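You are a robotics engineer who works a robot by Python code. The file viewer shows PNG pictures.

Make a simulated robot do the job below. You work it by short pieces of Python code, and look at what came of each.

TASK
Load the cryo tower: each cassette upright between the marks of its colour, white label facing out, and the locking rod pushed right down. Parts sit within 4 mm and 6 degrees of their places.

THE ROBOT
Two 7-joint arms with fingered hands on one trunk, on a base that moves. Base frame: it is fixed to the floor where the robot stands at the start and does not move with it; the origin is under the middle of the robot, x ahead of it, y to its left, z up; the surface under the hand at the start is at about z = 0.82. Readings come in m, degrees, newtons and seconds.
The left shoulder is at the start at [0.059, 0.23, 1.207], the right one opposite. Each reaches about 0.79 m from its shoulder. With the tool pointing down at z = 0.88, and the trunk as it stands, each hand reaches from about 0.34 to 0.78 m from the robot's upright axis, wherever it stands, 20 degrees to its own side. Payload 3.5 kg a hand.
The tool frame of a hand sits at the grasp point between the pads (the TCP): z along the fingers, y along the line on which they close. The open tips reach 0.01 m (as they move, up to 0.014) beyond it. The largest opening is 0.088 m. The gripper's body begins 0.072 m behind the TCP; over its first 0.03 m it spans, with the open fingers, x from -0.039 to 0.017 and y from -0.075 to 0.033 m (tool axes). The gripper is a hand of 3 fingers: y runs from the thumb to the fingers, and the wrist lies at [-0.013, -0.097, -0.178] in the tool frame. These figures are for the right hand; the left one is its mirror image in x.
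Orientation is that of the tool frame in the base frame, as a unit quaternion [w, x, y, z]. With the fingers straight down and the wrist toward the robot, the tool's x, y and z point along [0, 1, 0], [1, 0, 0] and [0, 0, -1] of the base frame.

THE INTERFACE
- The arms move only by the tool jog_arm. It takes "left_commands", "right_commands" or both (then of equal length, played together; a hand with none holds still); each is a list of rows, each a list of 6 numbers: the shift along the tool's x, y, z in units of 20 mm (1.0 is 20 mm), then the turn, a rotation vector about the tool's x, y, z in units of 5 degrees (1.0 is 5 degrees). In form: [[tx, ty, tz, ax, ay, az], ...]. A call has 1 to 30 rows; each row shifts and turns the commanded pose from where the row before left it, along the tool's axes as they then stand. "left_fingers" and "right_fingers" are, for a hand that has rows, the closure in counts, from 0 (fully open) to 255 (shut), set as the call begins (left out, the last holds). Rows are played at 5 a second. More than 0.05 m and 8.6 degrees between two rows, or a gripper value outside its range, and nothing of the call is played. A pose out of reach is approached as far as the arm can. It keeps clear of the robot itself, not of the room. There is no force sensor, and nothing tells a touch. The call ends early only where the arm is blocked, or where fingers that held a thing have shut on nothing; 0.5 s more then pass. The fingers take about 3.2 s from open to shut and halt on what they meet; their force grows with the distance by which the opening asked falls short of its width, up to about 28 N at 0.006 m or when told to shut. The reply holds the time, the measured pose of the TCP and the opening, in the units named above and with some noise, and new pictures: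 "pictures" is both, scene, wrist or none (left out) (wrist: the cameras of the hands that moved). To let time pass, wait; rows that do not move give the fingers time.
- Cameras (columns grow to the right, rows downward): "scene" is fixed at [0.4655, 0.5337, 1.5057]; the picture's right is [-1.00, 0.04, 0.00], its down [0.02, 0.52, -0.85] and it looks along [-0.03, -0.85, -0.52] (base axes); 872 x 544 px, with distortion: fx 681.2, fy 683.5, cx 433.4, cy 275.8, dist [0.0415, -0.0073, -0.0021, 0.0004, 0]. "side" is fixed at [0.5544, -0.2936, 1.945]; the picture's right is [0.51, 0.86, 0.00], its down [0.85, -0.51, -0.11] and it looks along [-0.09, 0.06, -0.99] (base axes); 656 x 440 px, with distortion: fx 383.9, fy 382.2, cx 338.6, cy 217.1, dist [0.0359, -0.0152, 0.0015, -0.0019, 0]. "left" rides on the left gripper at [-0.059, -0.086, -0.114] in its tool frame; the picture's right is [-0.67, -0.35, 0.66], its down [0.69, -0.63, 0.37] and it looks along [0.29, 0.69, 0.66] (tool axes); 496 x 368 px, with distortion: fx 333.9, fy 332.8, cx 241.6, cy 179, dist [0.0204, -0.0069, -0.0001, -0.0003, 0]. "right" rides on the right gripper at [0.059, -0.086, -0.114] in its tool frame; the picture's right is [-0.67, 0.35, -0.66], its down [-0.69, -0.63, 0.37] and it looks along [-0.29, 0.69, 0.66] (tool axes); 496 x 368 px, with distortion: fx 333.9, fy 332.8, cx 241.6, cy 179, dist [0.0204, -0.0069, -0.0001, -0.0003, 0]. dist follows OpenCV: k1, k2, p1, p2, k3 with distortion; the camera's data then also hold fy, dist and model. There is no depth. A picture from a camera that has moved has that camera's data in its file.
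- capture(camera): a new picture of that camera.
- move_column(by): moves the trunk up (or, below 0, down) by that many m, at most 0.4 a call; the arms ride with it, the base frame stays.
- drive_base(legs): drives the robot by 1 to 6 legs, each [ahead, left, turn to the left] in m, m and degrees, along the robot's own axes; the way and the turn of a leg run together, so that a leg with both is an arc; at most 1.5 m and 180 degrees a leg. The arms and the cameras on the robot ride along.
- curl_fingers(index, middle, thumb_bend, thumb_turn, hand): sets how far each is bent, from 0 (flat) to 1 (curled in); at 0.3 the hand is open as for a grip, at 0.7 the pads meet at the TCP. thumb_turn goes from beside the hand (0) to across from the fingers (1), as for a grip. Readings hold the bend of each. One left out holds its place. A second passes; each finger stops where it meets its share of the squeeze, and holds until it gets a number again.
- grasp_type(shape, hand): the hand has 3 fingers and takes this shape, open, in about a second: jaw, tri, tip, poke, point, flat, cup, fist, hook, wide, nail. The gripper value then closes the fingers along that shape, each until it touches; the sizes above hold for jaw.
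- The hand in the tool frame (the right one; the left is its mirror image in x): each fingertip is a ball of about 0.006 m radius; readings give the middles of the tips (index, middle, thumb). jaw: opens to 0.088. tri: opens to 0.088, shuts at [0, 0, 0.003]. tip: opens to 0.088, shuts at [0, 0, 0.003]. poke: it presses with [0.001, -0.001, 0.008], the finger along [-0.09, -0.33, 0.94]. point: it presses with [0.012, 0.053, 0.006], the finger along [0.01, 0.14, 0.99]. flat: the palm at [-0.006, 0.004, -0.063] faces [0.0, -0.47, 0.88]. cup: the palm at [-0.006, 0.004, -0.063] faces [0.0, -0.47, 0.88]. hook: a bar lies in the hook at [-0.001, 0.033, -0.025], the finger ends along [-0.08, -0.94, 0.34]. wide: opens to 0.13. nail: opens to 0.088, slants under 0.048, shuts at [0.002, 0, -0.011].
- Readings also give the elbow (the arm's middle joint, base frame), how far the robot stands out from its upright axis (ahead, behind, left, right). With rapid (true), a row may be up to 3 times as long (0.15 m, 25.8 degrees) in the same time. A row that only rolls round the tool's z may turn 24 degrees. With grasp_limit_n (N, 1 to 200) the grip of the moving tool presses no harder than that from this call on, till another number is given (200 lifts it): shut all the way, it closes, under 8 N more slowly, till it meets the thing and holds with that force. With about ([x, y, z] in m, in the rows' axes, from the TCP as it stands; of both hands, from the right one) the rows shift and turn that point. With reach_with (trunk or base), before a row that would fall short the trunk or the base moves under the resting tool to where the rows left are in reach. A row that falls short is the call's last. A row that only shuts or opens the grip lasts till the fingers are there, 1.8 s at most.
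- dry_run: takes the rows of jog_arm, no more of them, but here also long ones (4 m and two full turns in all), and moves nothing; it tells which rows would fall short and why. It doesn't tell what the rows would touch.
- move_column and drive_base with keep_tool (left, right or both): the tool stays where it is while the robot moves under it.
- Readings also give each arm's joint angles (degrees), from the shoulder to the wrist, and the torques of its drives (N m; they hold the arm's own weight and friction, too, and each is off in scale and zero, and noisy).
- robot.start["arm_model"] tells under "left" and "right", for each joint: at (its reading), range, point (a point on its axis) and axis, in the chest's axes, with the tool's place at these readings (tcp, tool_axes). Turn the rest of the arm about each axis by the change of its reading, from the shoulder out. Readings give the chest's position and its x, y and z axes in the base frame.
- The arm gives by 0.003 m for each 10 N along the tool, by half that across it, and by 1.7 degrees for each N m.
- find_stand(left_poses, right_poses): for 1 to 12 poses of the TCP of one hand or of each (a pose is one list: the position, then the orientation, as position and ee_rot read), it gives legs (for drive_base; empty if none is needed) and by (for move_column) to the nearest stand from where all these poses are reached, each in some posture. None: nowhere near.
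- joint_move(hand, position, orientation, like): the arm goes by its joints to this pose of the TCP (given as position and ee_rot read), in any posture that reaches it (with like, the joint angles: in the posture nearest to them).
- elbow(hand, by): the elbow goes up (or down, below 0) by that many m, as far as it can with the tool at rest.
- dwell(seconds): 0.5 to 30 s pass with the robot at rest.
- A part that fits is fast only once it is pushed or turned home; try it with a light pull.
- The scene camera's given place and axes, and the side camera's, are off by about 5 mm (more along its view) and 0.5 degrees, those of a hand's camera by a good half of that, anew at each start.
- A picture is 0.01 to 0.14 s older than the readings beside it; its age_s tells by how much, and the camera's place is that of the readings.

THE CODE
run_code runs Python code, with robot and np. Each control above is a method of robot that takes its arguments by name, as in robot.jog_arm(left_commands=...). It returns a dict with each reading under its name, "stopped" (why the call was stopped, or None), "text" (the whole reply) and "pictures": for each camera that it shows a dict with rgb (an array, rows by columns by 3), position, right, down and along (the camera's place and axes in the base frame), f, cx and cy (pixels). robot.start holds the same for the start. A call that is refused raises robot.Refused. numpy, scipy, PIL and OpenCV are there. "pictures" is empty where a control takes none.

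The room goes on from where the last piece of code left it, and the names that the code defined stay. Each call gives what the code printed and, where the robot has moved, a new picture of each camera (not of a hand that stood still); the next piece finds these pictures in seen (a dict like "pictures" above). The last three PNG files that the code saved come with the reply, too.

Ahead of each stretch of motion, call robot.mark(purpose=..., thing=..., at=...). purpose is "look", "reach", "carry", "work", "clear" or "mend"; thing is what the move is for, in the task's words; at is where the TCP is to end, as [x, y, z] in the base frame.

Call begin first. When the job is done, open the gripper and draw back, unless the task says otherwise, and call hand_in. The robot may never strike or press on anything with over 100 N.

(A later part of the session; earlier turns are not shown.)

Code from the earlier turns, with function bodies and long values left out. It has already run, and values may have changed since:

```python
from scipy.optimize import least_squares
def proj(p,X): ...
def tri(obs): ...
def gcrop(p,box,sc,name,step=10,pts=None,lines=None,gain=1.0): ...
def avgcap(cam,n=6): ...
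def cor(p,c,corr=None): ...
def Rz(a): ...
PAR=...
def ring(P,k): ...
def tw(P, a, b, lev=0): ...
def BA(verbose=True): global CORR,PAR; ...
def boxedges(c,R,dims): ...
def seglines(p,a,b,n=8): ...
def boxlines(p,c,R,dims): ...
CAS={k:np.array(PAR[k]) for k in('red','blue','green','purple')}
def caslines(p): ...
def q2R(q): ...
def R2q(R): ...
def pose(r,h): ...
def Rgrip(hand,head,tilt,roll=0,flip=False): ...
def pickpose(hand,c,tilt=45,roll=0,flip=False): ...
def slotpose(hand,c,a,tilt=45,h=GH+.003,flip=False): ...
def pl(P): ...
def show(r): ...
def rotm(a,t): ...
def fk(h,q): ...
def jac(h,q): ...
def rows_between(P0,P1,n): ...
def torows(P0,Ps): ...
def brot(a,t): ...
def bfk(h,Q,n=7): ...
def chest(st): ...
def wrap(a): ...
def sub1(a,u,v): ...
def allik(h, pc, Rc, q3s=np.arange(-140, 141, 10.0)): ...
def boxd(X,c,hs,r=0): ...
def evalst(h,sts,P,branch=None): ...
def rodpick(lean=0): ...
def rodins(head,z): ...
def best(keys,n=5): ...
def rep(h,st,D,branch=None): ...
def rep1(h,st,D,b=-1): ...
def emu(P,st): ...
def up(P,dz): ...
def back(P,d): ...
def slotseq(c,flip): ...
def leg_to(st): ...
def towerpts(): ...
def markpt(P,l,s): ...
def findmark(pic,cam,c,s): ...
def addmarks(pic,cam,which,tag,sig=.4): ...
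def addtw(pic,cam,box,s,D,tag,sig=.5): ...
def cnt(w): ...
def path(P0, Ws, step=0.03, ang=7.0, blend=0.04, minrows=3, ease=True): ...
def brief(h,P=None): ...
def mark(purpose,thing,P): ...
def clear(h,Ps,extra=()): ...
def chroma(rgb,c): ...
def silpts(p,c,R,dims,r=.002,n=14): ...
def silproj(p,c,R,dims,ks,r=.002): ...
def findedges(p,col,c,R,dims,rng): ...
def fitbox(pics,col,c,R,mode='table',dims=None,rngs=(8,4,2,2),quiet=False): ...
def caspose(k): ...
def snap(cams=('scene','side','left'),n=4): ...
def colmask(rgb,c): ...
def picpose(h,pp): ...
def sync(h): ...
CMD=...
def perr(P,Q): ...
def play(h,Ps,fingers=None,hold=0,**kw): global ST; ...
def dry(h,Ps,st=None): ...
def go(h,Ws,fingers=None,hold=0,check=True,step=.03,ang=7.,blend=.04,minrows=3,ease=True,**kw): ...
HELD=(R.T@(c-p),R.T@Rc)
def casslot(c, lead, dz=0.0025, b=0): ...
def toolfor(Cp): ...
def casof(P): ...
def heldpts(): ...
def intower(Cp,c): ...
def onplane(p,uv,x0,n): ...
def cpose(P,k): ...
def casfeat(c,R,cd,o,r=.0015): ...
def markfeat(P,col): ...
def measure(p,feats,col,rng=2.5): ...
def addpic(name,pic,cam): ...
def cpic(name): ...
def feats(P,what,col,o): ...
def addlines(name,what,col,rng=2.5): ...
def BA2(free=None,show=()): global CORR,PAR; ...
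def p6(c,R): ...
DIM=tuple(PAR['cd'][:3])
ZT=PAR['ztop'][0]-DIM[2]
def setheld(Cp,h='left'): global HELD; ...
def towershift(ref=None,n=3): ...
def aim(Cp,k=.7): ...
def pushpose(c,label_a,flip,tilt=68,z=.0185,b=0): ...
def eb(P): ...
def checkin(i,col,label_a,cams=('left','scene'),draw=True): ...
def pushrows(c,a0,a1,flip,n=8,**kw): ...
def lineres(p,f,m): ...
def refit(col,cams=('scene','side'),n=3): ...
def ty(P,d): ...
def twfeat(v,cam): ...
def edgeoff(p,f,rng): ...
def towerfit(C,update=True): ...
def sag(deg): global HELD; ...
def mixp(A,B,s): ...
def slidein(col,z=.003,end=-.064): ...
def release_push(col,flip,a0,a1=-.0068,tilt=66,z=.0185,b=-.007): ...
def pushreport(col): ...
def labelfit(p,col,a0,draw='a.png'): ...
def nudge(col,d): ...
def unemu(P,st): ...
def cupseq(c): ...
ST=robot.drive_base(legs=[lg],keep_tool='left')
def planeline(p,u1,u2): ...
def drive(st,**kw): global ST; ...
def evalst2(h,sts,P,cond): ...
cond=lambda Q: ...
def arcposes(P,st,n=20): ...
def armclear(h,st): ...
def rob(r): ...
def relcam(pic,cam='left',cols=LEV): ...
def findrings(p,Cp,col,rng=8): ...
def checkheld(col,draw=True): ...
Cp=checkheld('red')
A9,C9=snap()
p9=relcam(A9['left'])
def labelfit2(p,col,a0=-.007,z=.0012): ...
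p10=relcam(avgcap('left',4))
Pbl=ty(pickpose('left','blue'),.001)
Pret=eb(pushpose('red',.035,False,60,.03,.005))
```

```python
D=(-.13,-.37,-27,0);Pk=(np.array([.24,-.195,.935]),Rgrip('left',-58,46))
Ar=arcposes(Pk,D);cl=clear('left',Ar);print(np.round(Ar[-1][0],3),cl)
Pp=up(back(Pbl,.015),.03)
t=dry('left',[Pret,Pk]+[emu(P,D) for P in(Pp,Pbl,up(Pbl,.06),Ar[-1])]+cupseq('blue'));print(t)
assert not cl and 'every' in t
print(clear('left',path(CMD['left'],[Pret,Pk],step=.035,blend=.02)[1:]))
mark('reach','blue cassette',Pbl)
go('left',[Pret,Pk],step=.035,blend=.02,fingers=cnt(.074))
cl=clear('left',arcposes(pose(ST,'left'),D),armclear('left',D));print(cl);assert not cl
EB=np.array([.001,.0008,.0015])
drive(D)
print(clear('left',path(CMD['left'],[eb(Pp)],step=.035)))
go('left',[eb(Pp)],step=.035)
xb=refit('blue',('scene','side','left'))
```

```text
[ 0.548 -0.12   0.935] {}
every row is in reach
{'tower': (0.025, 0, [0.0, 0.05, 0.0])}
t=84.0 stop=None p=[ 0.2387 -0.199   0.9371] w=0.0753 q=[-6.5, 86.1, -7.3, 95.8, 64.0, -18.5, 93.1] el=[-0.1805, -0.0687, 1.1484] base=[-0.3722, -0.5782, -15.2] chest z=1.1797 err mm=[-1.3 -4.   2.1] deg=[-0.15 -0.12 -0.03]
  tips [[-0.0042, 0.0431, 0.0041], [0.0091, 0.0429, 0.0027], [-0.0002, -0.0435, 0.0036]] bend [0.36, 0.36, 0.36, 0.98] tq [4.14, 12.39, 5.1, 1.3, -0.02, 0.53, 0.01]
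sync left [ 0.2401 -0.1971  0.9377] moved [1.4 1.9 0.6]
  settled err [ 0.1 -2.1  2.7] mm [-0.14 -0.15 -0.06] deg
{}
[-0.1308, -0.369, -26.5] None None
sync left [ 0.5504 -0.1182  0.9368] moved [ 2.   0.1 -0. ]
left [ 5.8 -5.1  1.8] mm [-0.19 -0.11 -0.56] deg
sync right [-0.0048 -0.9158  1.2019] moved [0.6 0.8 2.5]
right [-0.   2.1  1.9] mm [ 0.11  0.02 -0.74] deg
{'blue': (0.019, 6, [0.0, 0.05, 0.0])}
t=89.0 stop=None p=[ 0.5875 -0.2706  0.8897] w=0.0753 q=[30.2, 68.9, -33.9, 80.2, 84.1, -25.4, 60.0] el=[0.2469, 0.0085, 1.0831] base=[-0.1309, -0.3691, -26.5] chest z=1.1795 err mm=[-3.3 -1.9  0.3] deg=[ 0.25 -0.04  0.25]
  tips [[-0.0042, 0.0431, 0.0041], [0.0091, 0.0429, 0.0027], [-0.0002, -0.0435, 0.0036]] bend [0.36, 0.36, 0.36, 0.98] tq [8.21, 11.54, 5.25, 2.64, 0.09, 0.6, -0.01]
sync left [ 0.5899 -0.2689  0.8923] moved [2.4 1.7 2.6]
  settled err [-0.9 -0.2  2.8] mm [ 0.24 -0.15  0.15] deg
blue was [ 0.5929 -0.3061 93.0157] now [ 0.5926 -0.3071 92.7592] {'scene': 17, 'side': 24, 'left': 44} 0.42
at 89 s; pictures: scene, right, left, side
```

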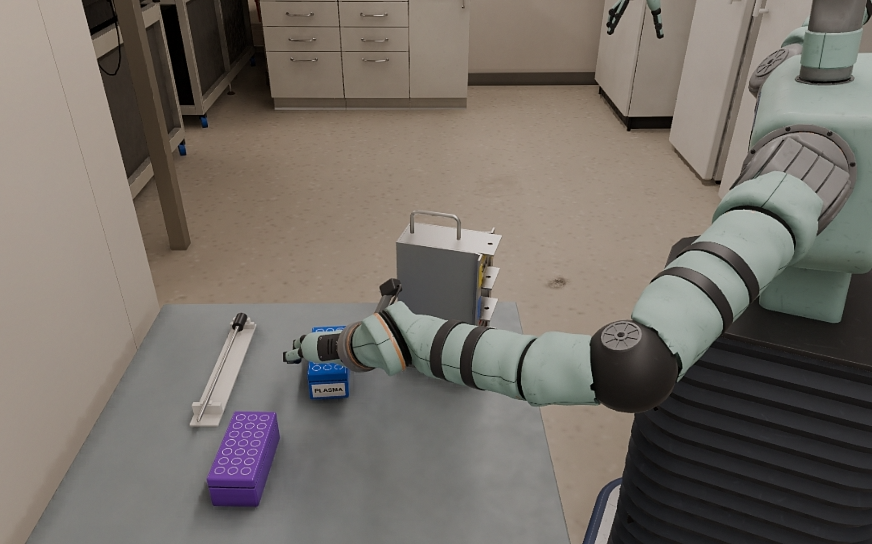

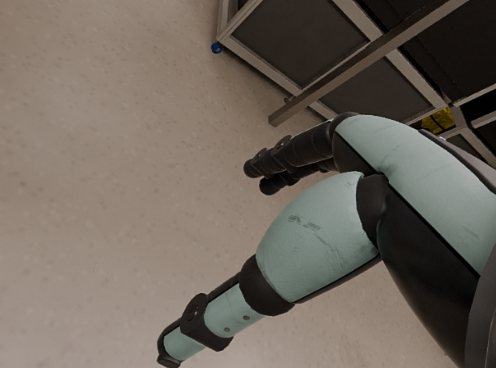

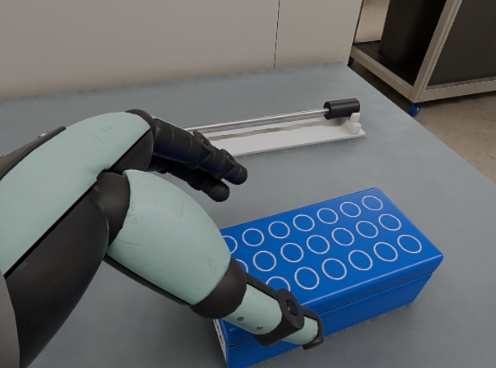

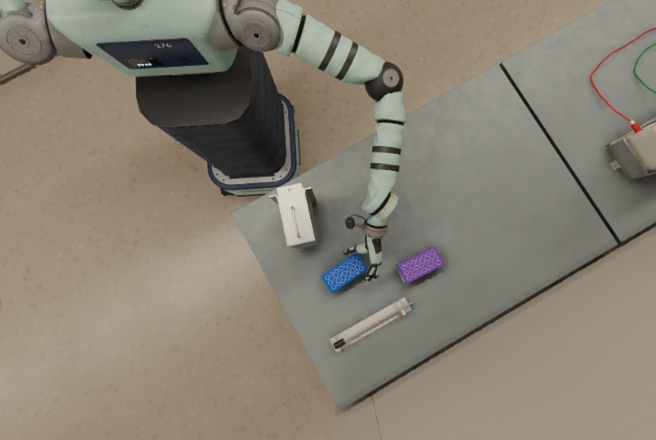

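```python
A11,C11=snap()
CAS['blue']=np.array([.5927,-.3066,92.9]);Pbl=ty(pickpose('left','blue'),.001);EB=np.array([-.0002,.0004,.0025])
go('left',[eb(Pbl)],step=.016)
play('left',[],fingers=255,hold=1)
xb=refit('blue',('scene','side','left'));A12,C12=snap()
setheld((np.array([xb[0],xb[1],ZT+DIM[2]/2]),Rz(xb[2])));print(HELD[0]);CAS.pop('blue');sag(1.8)
Cc=(-.38,-.58,-15,0);P0_=CMD['left']
Pc=(np.array([.535,-.085,.968]),Rgrip('left',-48,46.8))
Ws=[(P0_[0]+[0,.015,.05],P0_[1]),Pc]
Ps=path(CMD['left'],Ws,step=.035,blend=.03);print(len(Ps),clear('left',Ps,heldpts()))
Ar=arcposes(Pc,Cc);print(clear('left',Ar,heldpts()),[np.round(P[0][:2],2).tolist() for P in Ar[::4]])
Pre=toolfor(casslot('blue',.021,.004))
print(dry('left',Ps+[emu(P,Cc) for P in rows_between(Ar[-1],Pre,5)+cupseq('blue')]))
```

```text
t=90.4 stop=None p=[ 0.5894 -0.2784  0.8488] w=0.0753 q=[30.8, 62.6, -35.3, 73.4, 86.9, -22.5, 50.5] el=[0.2472, -0.0137, 1.0538] base=[-0.1309, -0.3691, -26.5] chest z=1.1795 err mm=[-3.1  1.   1. ] deg=[ 0.11 -0.08 -0.15]
  tips [[-0.0042, 0.0431, 0.0041], [0.0091, 0.0429, 0.0027], [-0.0002, -0.0435, 0.0036]] bend [0.36, 0.36, 0.36, 0.98] tq [8.59, 10.82, 5.28, 2.56, 0.22, 0.68, 0.02]
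sync left [ 0.5923 -0.2791  0.8488] moved [ 2.9 -0.7  0. ]
  settled err [-0.2  0.2  1. ] mm [ 0.13 -0.14 -0.2 ] deg
t=92.5 stop=None p=[ 0.5896 -0.2782  0.8486] w=0.0507 q=[30.8, 62.6, -35.3, 73.4, 86.8, -22.5, 50.6] el=[0.2472, -0.0137, 1.0538] base=[-0.1309, -0.3691, -26.5] chest z=1.1795 err mm=[-2.9  1.2  0.8] deg=[ 0.07 -0.05 -0.07]
  tips [[-0.0064, 0.0301, 0.0036], [0.0108, 0.0309, 0.0034], [0.0005, -0.0344, 0.0027]] bend [0.48, 0.48, 0.47, 0.99] tq [9.54, 10.77, 4.86, 2.92, 0.1, 0.49, 0.03]
sync left [ 0.5925 -0.279   0.8485] moved [ 2.9 -0.8 -0.1]
  settled err [-0.   0.4  0.7] mm [ 0.13 -0.14 -0.15] deg
blue was [ 0.5927 -0.3066 92.9   ] now [ 0.5922 -0.3067 91.7782] {'scene': 17, 'side': 26, 'left': 46} 0.3
[-0.0158 -0.0016  0.0233]
9 {'table': (0.01, 0, [-0.03865156986055064, 0.02585258492936101, 0.08410003678541038])}
{} [[0.54, -0.09], [0.47, -0.1], [0.41, -0.11], [0.34, -0.13], [0.28, -0.15], [0.22, -0.17]]
every row is in reach
at 92 s; pictures: scene, left, side
```

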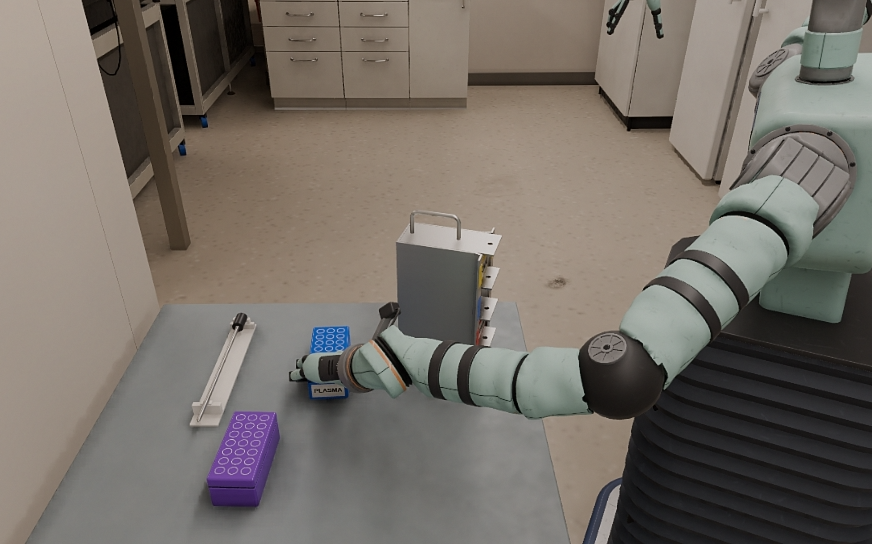

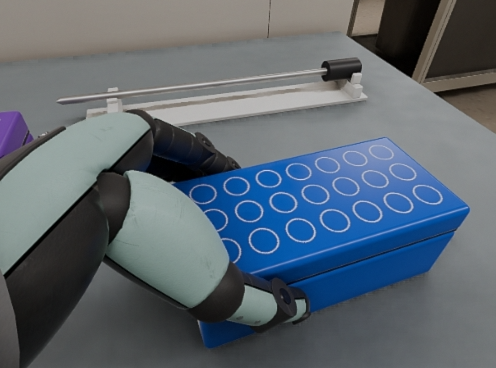

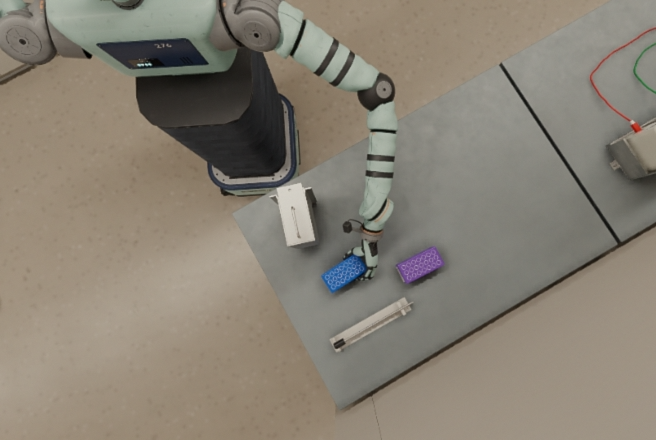

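```python
mark('carry','blue cassette',toolfor(casslot('blue',-.064)))
assert go('left',Ws,step=.035,blend=.03)
cl=clear('left',arcposes(pose(ST,'left'),Cc),heldpts()+armclear('left',Cc));print(cl);assert not cl
e0=pose(ST,'left')[0]-CMD['left'][0]
EB=np.array([.001,.0005,.0015])
drive(Cc)
Cp=checkheld('blue',draw=False);setheld(Cp)
Pre=eb(toolfor(casslot('blue',.021,.003)))
Ws=[(Pre[0]+Rz(PAR['tower'][2])@[.025,0,0],Pre[1]),Pre]
Ps=path(CMD['left'],Ws,step=.03,blend=.03);cl=clear('left',Ps,heldpts());print(cl);assert cl['tower'][0]>.005
go('left',Ws,step=.03,blend=.03)
Cp=checkheld('blue')
```

```text
t=94.8 stop=None p=[ 0.5334 -0.0857  0.9702] w=0.0465 q=[-17.0, 76.5, 13.6, 109.3, 44.5, -50.8, 131.4] el=[0.1269, 0.1039, 1.116] base=[-0.1309, -0.3691, -26.5] chest z=1.1804 err mm=[-1.6 -0.7  2.2] deg=[-0.11 -0.11  0.01]
  tips [[-0.0064, 0.0301, 0.0036], [0.0094, 0.0317, 0.0027], [0.0005, -0.0344, 0.0027]] bend [0.48, 0.48, 0.49, 1.0] tq [4.11, 11.18, 6.13, 2.43, -0.34, 0.32, 0.1]
sync left [ 0.5352 -0.0847  0.9715] moved [1.8 1.  1.3]
  settled err [0.2 0.3 3.5] mm [-0.1  -0.21  0.09] deg
{}
[-0.3725, -0.5674, -15.5] None None
sync left [ 0.2207 -0.1629  0.9715] moved [1.8 0.  0.7]
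left [-6.3 -1.4  3.5] mm [-0.06 -0.1   0.32] deg
sync right [-0.1473 -1.0843  1.1995] moved [-0.2 -0.9 -0.8]
right [-2.1 -3.3 -0.9] mm [-0.01 -0.12  0.38] deg
  tower [  0.3512  -0.3149 161.7071] from start mm/deg [ 4.78 -4.67  1.38] med 0.08
  relcam [-0.6  0.2  0.2] [-0.01 -0.03  0.01] {'yellow': 0, 'blue': 0, 'red': 18, 'green': 18} med 0.04
 predicted  lead(a,b,z) mm [ 89.6 -73.3  10.8] label end [ 202.  -112.8   10.3] ypr [-19.36   0.24   0.1 ]
  {'scene': 37, 'side': 35, 'left': 47} rings 19 0.32 0.52
 measured   lead(a,b,z) mm [ 88.7 -74.8  14.8] label end [ 202.7 -109.3   11.2] ypr [-16.85   1.76   2.78]
{'tower': (0.009, 6, [-0.04005335234539993, 0.027536421478418935, 0.08165130455756647])}
t=99.2 stop=None p=[ 0.2492 -0.2788  0.9606] w=0.0466 q=[16.1, 47.1, -3.4, 115.0, 33.1, -105.6, 150.6] el=[-0.1291, -0.1646, 0.9778] base=[-0.3724, -0.5673, -15.5] chest z=1.1801 err mm=[ 0.8  0.9 -0.4] deg=[0.13 0.02 0.05]
  tips [[-0.004, 0.0298, 0.0026], [0.0099, 0.0302, 0.0024], [-0.0005, -0.0337, 0.0035]] bend [0.48, 0.48, 0.51, 0.99] tq [7.62, 9.16, 4.63, 4.35, -0.43, 0.18, 0.04]
sync left [ 0.2493 -0.278   0.9619] moved [0.1 0.8 1.3]
  settled err [0.9 1.7 0.9] mm [0.11 0.09 0.03] deg
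  tower [  0.3512  -0.3149 161.7218] from start mm/deg [ 4.79 -4.71  1.4 ] med 0.07
  relcam [ 1.2  1.3 -0.6] [-0.    0.02  0.09] {'yellow': 29, 'blue': 22, 'red': 27, 'green': 18} med 0.12
 predicted  lead(a,b,z) mm [21.6 -1.3  2.2] label end [140.8  -1.2   2.5] ypr [ 0.01 -0.12 -0.08]
  {'scene': 36, 'side': 19, 'left': 45} rings 19 0.25 0.64
 measured   lead(a,b,z) mm [21.1  2.2 -1. ] label end [140.2  -1.7   1.2] ypr [-1.91 -1.08 -1.35]
at 99 s; pictures: scene, right, left, side, a.png, b.png, c.png
```

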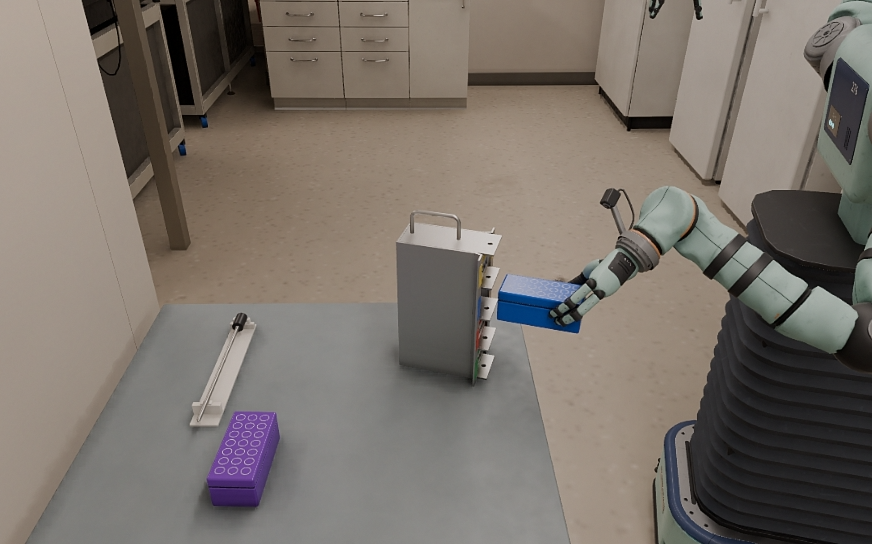

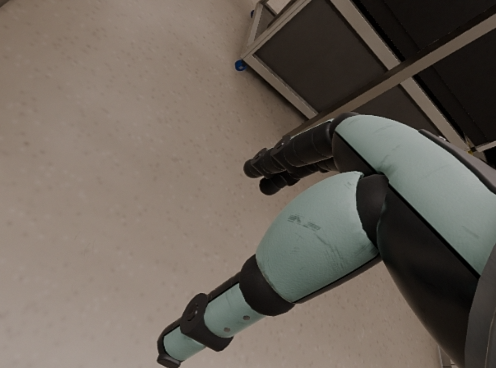

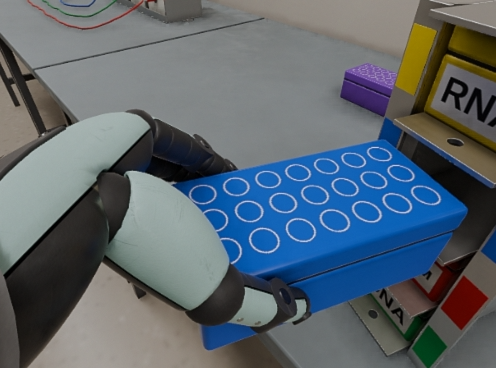

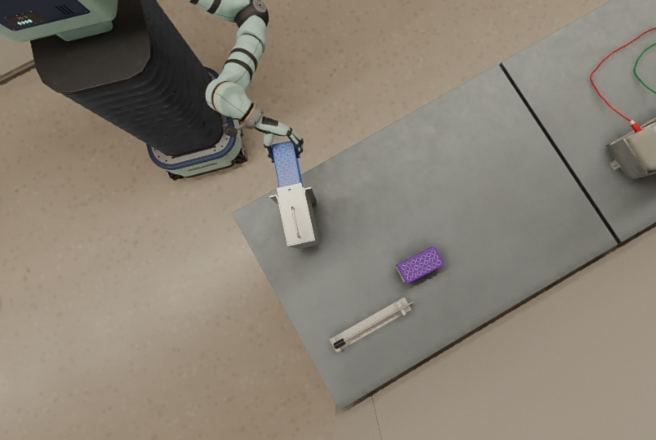

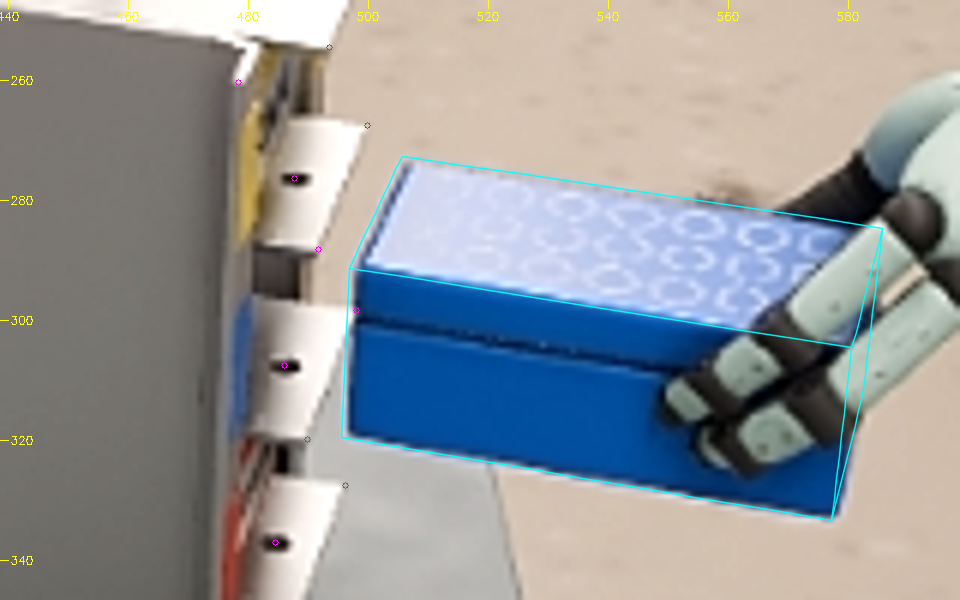

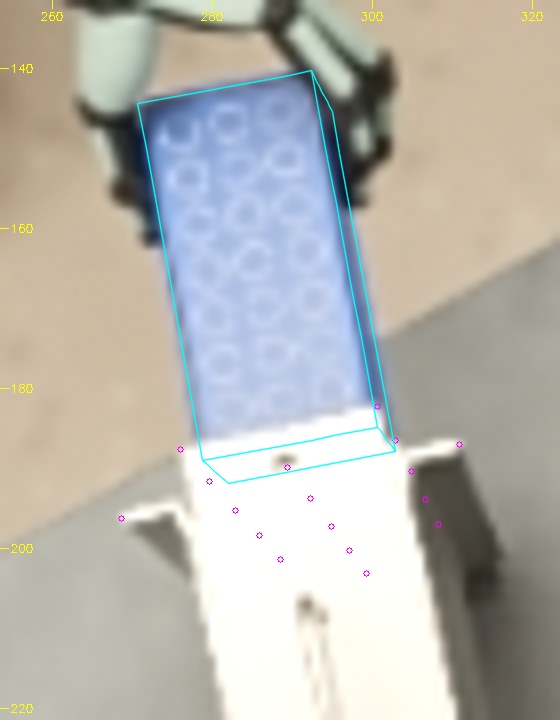

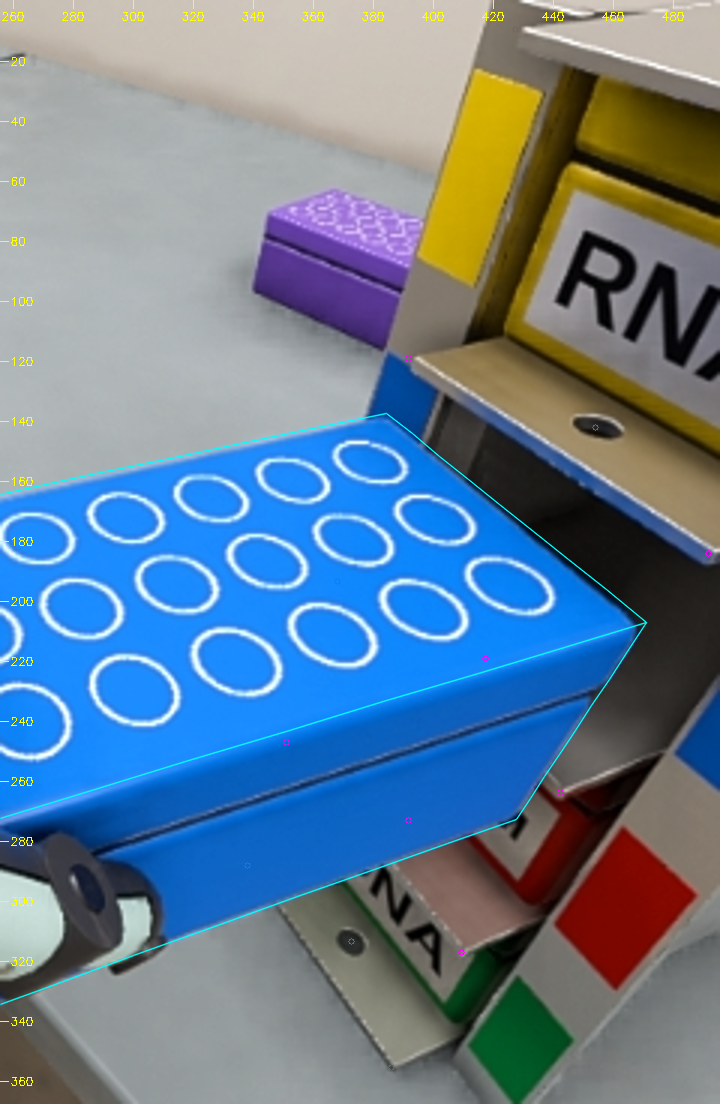

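```python
for c_ in('yellow','red','green'): labelfit2(LASTC['left'],c_)
setheld(Cp);EB=np.array([.001,.0012,.001])
go('left',[eb(toolfor(casslot('blue',.0165,.003)))],step=.006,ang=1.5,minrows=2)
Cp=checkheld('blue')
```

```text
yellow label a,b mm [-6.8 -0.6] n [5, 8, 0, 10] med 0.1
red label a,b mm [-6.7 -0.7] n [1, 2, 6, 0] med 0.05
green label a,b mm [-7.1 -0.2] n [0, 8, 4, 0] med 0.03
t=100.1 stop=None p=[ 0.2528 -0.2804  0.9633] w=0.0466 q=[17.2, 44.1, -1.7, 114.1, 31.7, -106.8, 150.3] el=[-0.1249, -0.1791, 0.9733] base=[-0.3724, -0.5673, -15.5] chest z=1.1805 err mm=[ 0.9 -0.   0.1] deg=[ 0.2  -0.15 -0.2 ]
  tips [[-0.004, 0.0298, 0.0026], [0.0099, 0.0302, 0.0024], [-0.0005, -0.0337, 0.0035]] bend [0.48, 0.48, 0.51, 0.99] tq [8.05, 9.32, 4.47, 4.55, -0.54, 0.15, 0.01]
sync left [ 0.255  -0.2793  0.9662] moved [2.2 1.1 2.9]
  settled err [3.1 1.  3. ] mm [ 0.33 -0.28 -0.12] deg
  tower [  0.3512  -0.3149 161.7191] from start mm/deg [ 4.79 -4.7   1.4 ] med 0.07
  relcam [-0.1  1.7 -0. ] [-0.07 -0.03  0.04] {'yellow': 28, 'blue': 20, 'red': 27, 'green': 11} med 0.11
 predicted  lead(a,b,z) mm [14.4 -0.5  5.3] label end [133.6  -0.8   4.9] ypr [-0.12  0.16 -0.41]
  {'scene': 34, 'side': 24, 'left': 45} rings 19 0.25 0.6
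 measured   lead(a,b,z) mm [15.9 -0.9  4.6] label end [135.1  -0.7   4.5] ypr [ 0.05  0.03 -0.13]
at 100 s; pictures: scene, left, side, a.png, b.png, c.png
```

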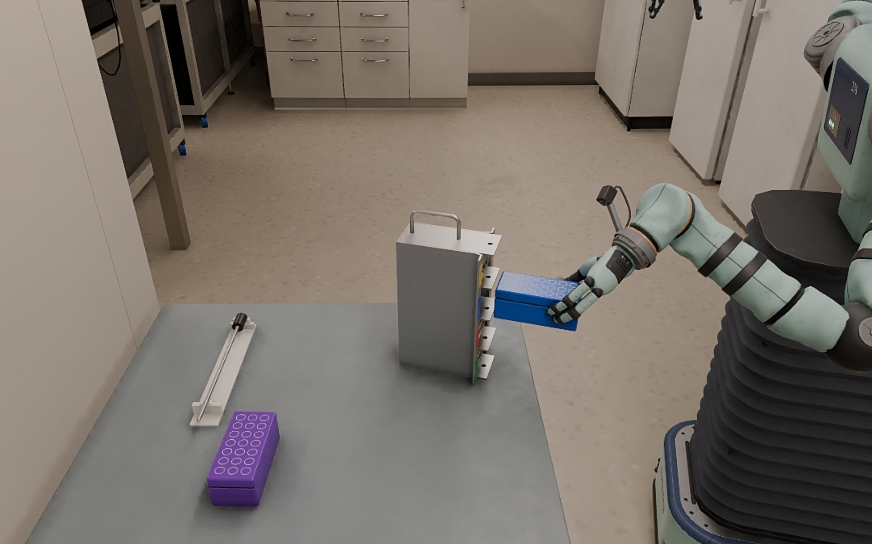

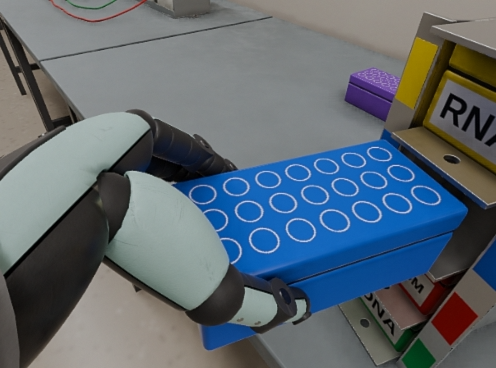

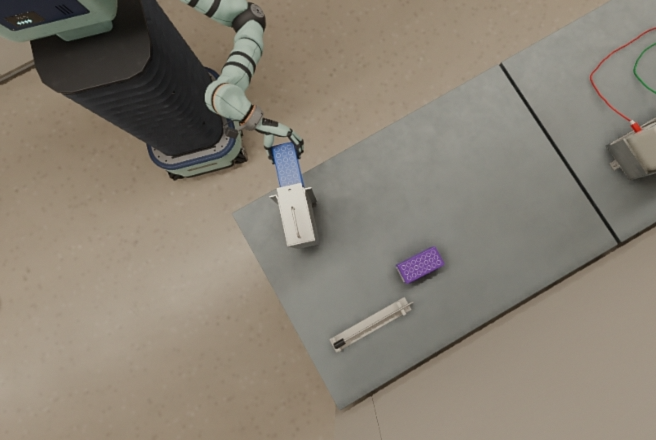

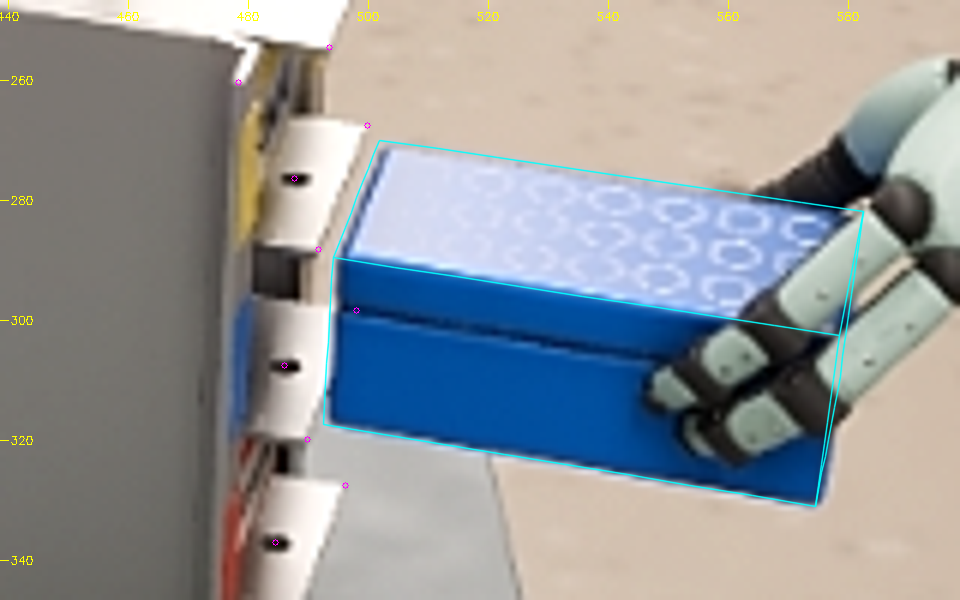

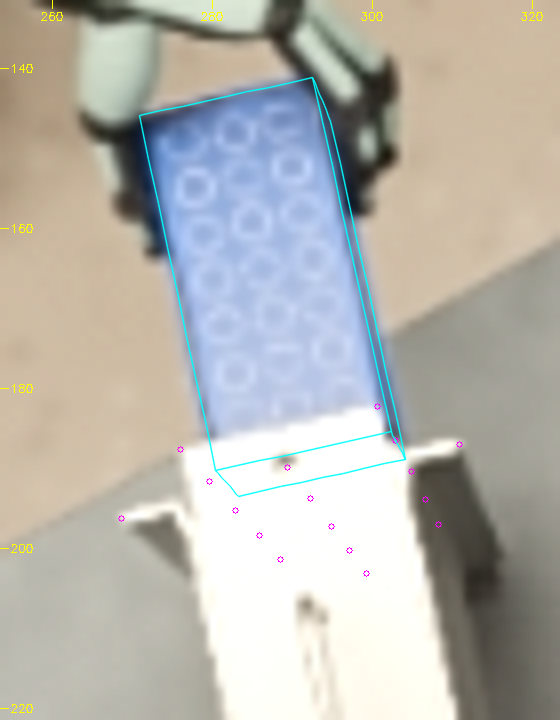

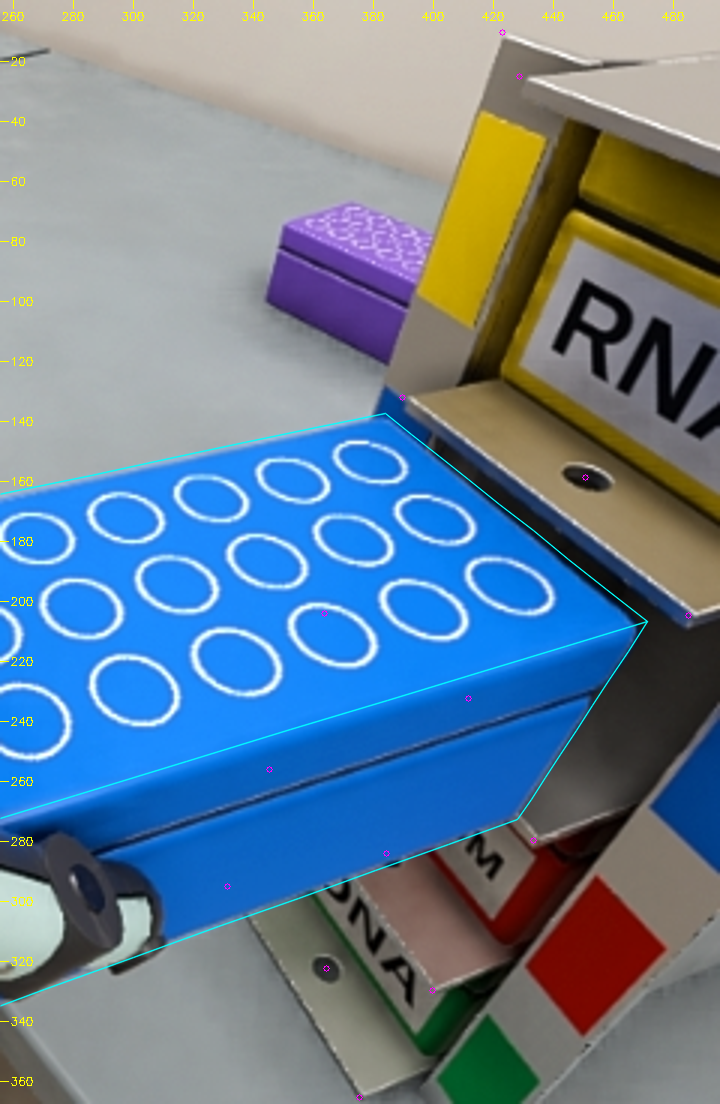

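```python
setheld(Cp);EB=pose(ST,'left')[0]-CMD['left'][0]
mark('carry','blue cassette',toolfor(casslot('blue',-.064)))
ok=slidein('blue',z=.0032);print(ok)
intower(casof(pose(ST,'left')),'blue')
```

```text
t=101.6 stop=None p=[ 0.2723 -0.2869  0.9631] w=0.0464 q=[21.0, 43.4, -3.5, 109.3, 30.3, -105.1, 149.2] el=[-0.1119, -0.1879, 0.9758] base=[-0.3724, -0.5673, -15.5] chest z=1.1808 err mm=[-1.1  1.3  1.3] deg=[0.22 0.23 0.06]
  tips [[-0.0042, 0.0286, 0.0025], [0.0095, 0.0292, 0.0032], [0.0015, -0.0336, 0.003]] bend [0.49, 0.48, 0.49, 1.0] tq [8.76, 8.52, 3.32, 4.57, -0.36, 0.7, 0.11]
sync left [ 0.2737 -0.2852  0.9645] moved [1.4 1.7 1.4]
  settled err [0.2 3.  2.7] mm [0.12 0.16 0.13] deg
  tower shift px [[-1.62, -0.08, 0.87], [-9.5, -2.03, 0.99]]
False
  lead(a,b,z) mm [-3.6 -1.2  2.6] label end [115.6  -0.9   3. ] ypr [ 0.13 -0.19 -0.07]
at 102 s; pictures: scene, left, side
```

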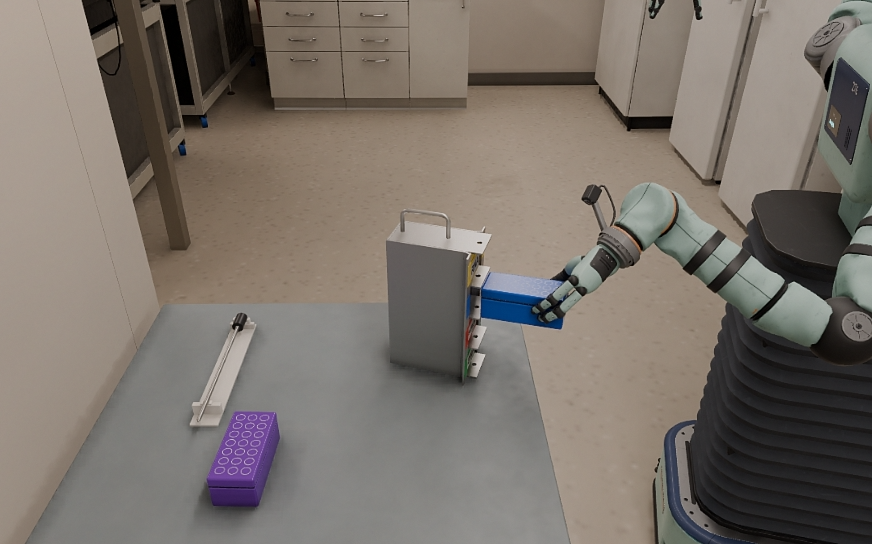

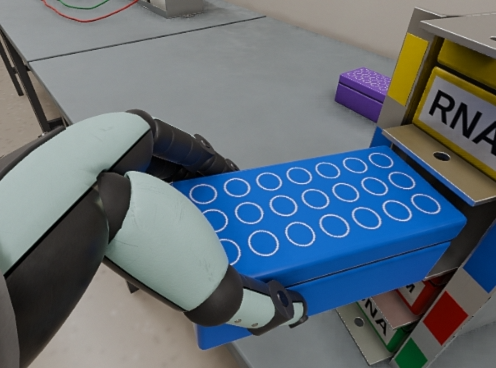

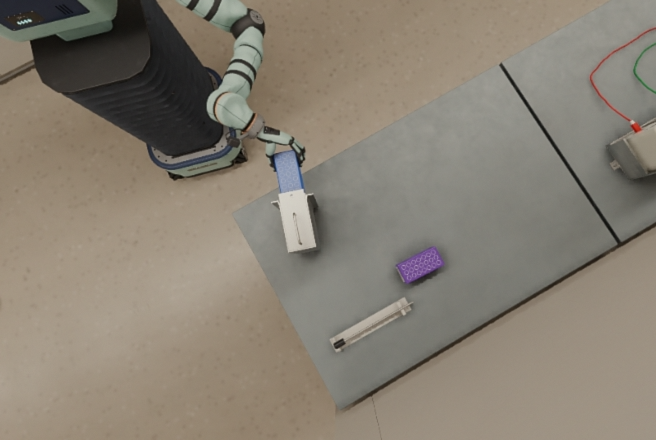

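```python
PAR['tower']=PAR['tower']+np.r_[(Rz(PAR['tower'][2])@[-.0145,0,0])[:2],0]
A,C=snap();towerfit(C);towerfit(C)
Cp=checkheld('blue',draw=False);C=LASTC
gcrop(C['left'],(366,90,496,310),6,'a.png',10,pts=proj(C['left'],towerpts()),gain=1.6)
gcrop(C['scene'],(455,245,530,335),11,'b.png',10,pts=proj(C['scene'],towerpts()),gain=1.2)
gcrop(C['side'],(265,165,325,220),12,'c.png',10,gain=1.0)
```

```text
tower [  0.3659  -0.3185 160.782 ] from start mm/deg [19.45 -8.32  0.46] med 0.11
  tower [  0.3659  -0.3185 160.7831] from start mm/deg [19.45 -8.32  0.46] med 0.11
  tower [  0.3659  -0.3185 160.7873] from start mm/deg [19.45 -8.33  0.46] med 0.11
  relcam [1.1 1.6 0.1] [-0.07  0.03  0.12] {'yellow': 22, 'blue': 28, 'red': 27, 'green': 13} med 0.13
 predicted  lead(a,b,z) mm [11.5  0.2  2.6] label end [130.7   2.4   3. ] ypr [ 1.06 -0.19 -0.07]
  {'scene': 33, 'side': 14, 'left': 46} rings 19 0.25 0.6
 measured   lead(a,b,z) mm [11.7  2.  -0.6] label end [130.8   1.1   3.3] ypr [-0.43 -1.84 -1.42]
at 102 s; pictures: a.png, b.png, c.png
```

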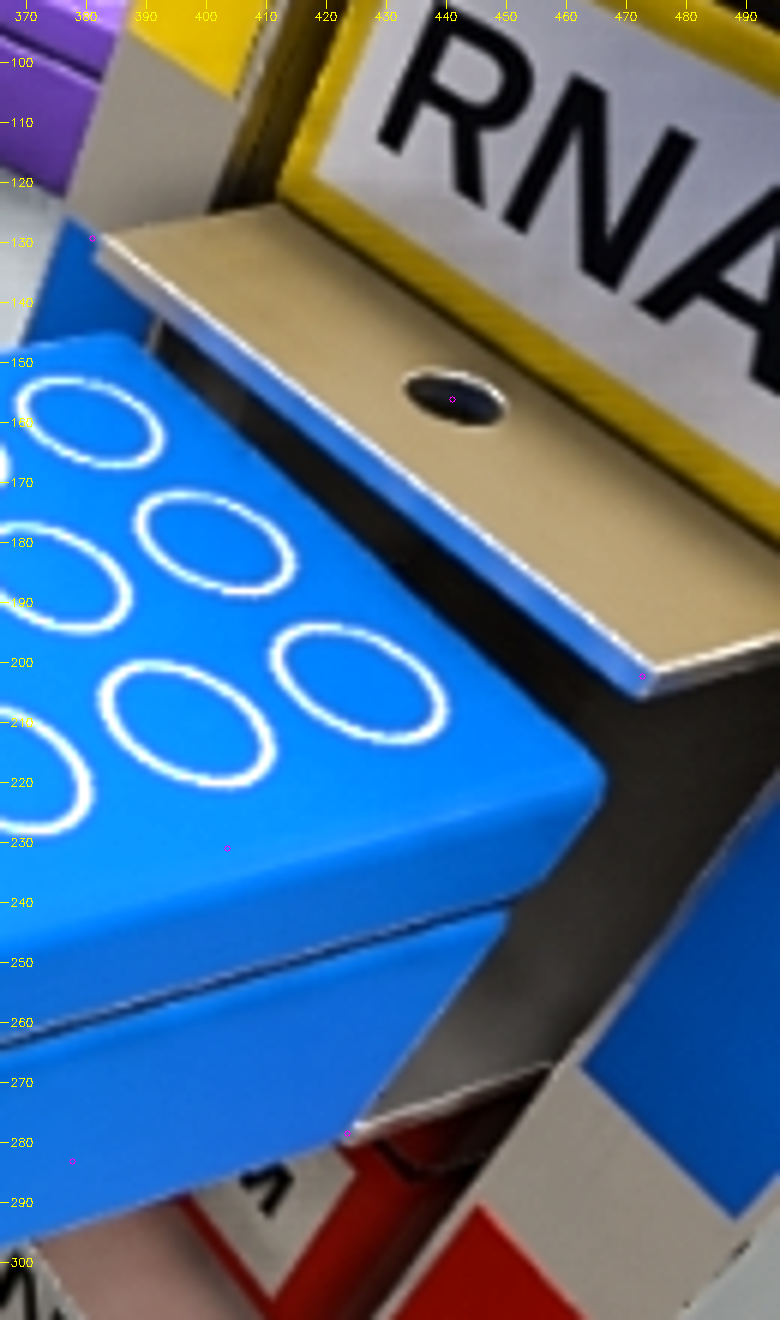

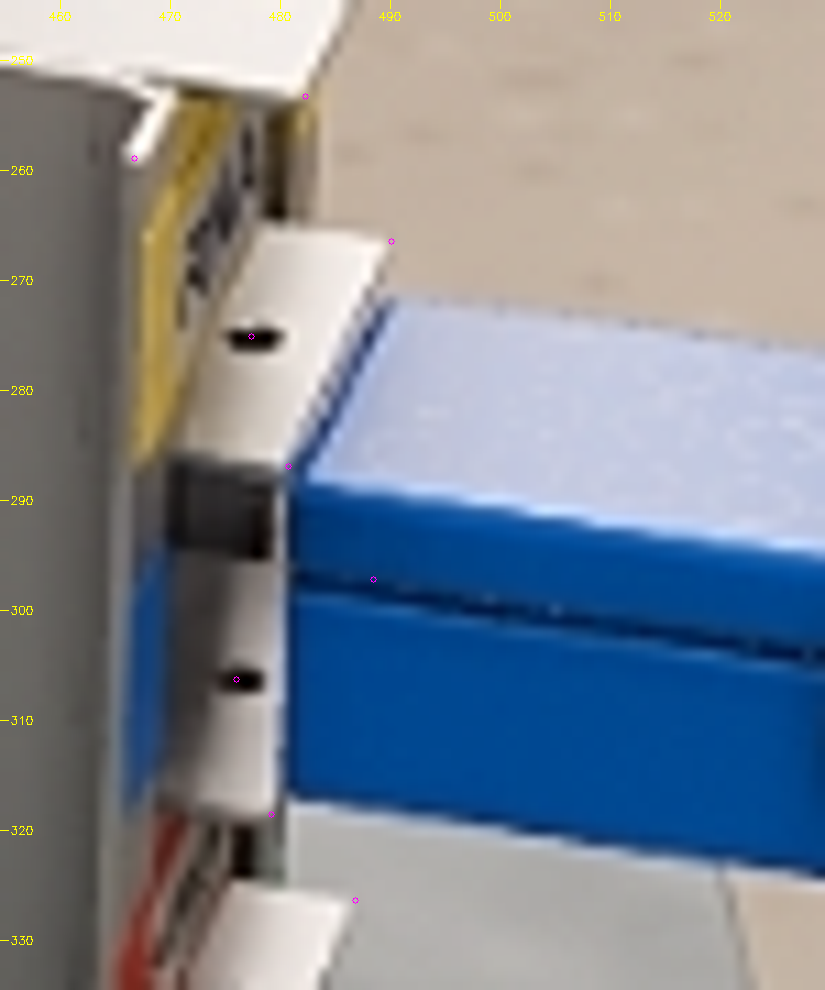

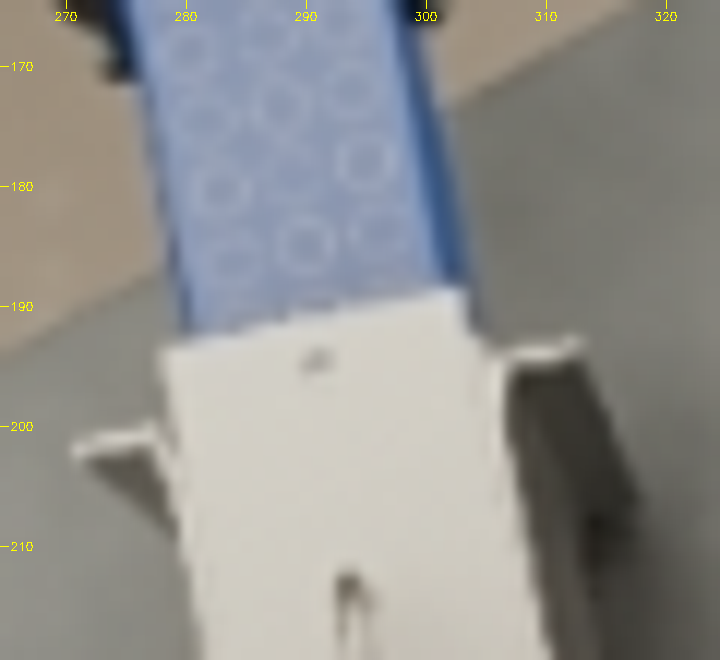

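```python
setheld(Cp);EB=np.array([.0015,.002,.0025])
Q=eb(toolfor(casslot('blue',.015,.0032)));Q0=(CMD['left'][0]+Rz(PAR['tower'][2])@[.004,0,0],CMD['left'][1])
mark('mend','blue cassette',Q)
play('left',[Q0,mixp(Q0,Q,.6),Q])
Cp=checkheld('blue')
```

```text
t=102.4 stop=None p=[ 0.2689 -0.2837  0.9628] w=0.0464 q=[19.5, 43.2, -2.2, 110.4, 30.1, -103.6, 150.0] el=[-0.1167, -0.1839, 0.9693] base=[-0.3723, -0.5673, -15.5] chest z=1.1808 err mm=[ 0.2  0.1 -0.1] deg=[-0.01  0.19  0.04]
  tips [[-0.0042, 0.0286, 0.0025], [0.0095, 0.0292, 0.0032], [-0.0009, -0.0347, 0.0037]] bend [0.48, 0.48, 0.49, 0.99] tq [7.86, 8.04, 4.3, 4.13, -0.46, 0.33, 0.1]
sync left [ 0.2713 -0.283   0.964 ] moved [2.4 0.7 1.2]
  settled err [2.6 0.8 1.1] mm [ 0.07  0.08 -0.07] deg
  tower [  0.3659  -0.3185 160.7882] from start mm/deg [19.51 -8.36  0.47] med 0.11
  relcam [-0.   1.2  0.1] [-0.03 -0.04  0.14] {'yellow': 23, 'blue': 24, 'red': 27, 'green': 14} med 0.15
 predicted  lead(a,b,z) mm [13.7  0.8  1.6] label end [132.9   0.7   1.8] ypr [-0.07 -0.1  -0.04]
  {'scene': 32, 'side': 23, 'left': 41} rings 19 0.23 0.62
 measured   lead(a,b,z) mm [13.1 -1.6  5.5] label end [132.1   2.3   2. ] ypr [1.85 1.66 1.73]
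at 102 s; pictures: scene, left, side, a.png, b.png, c.png
```

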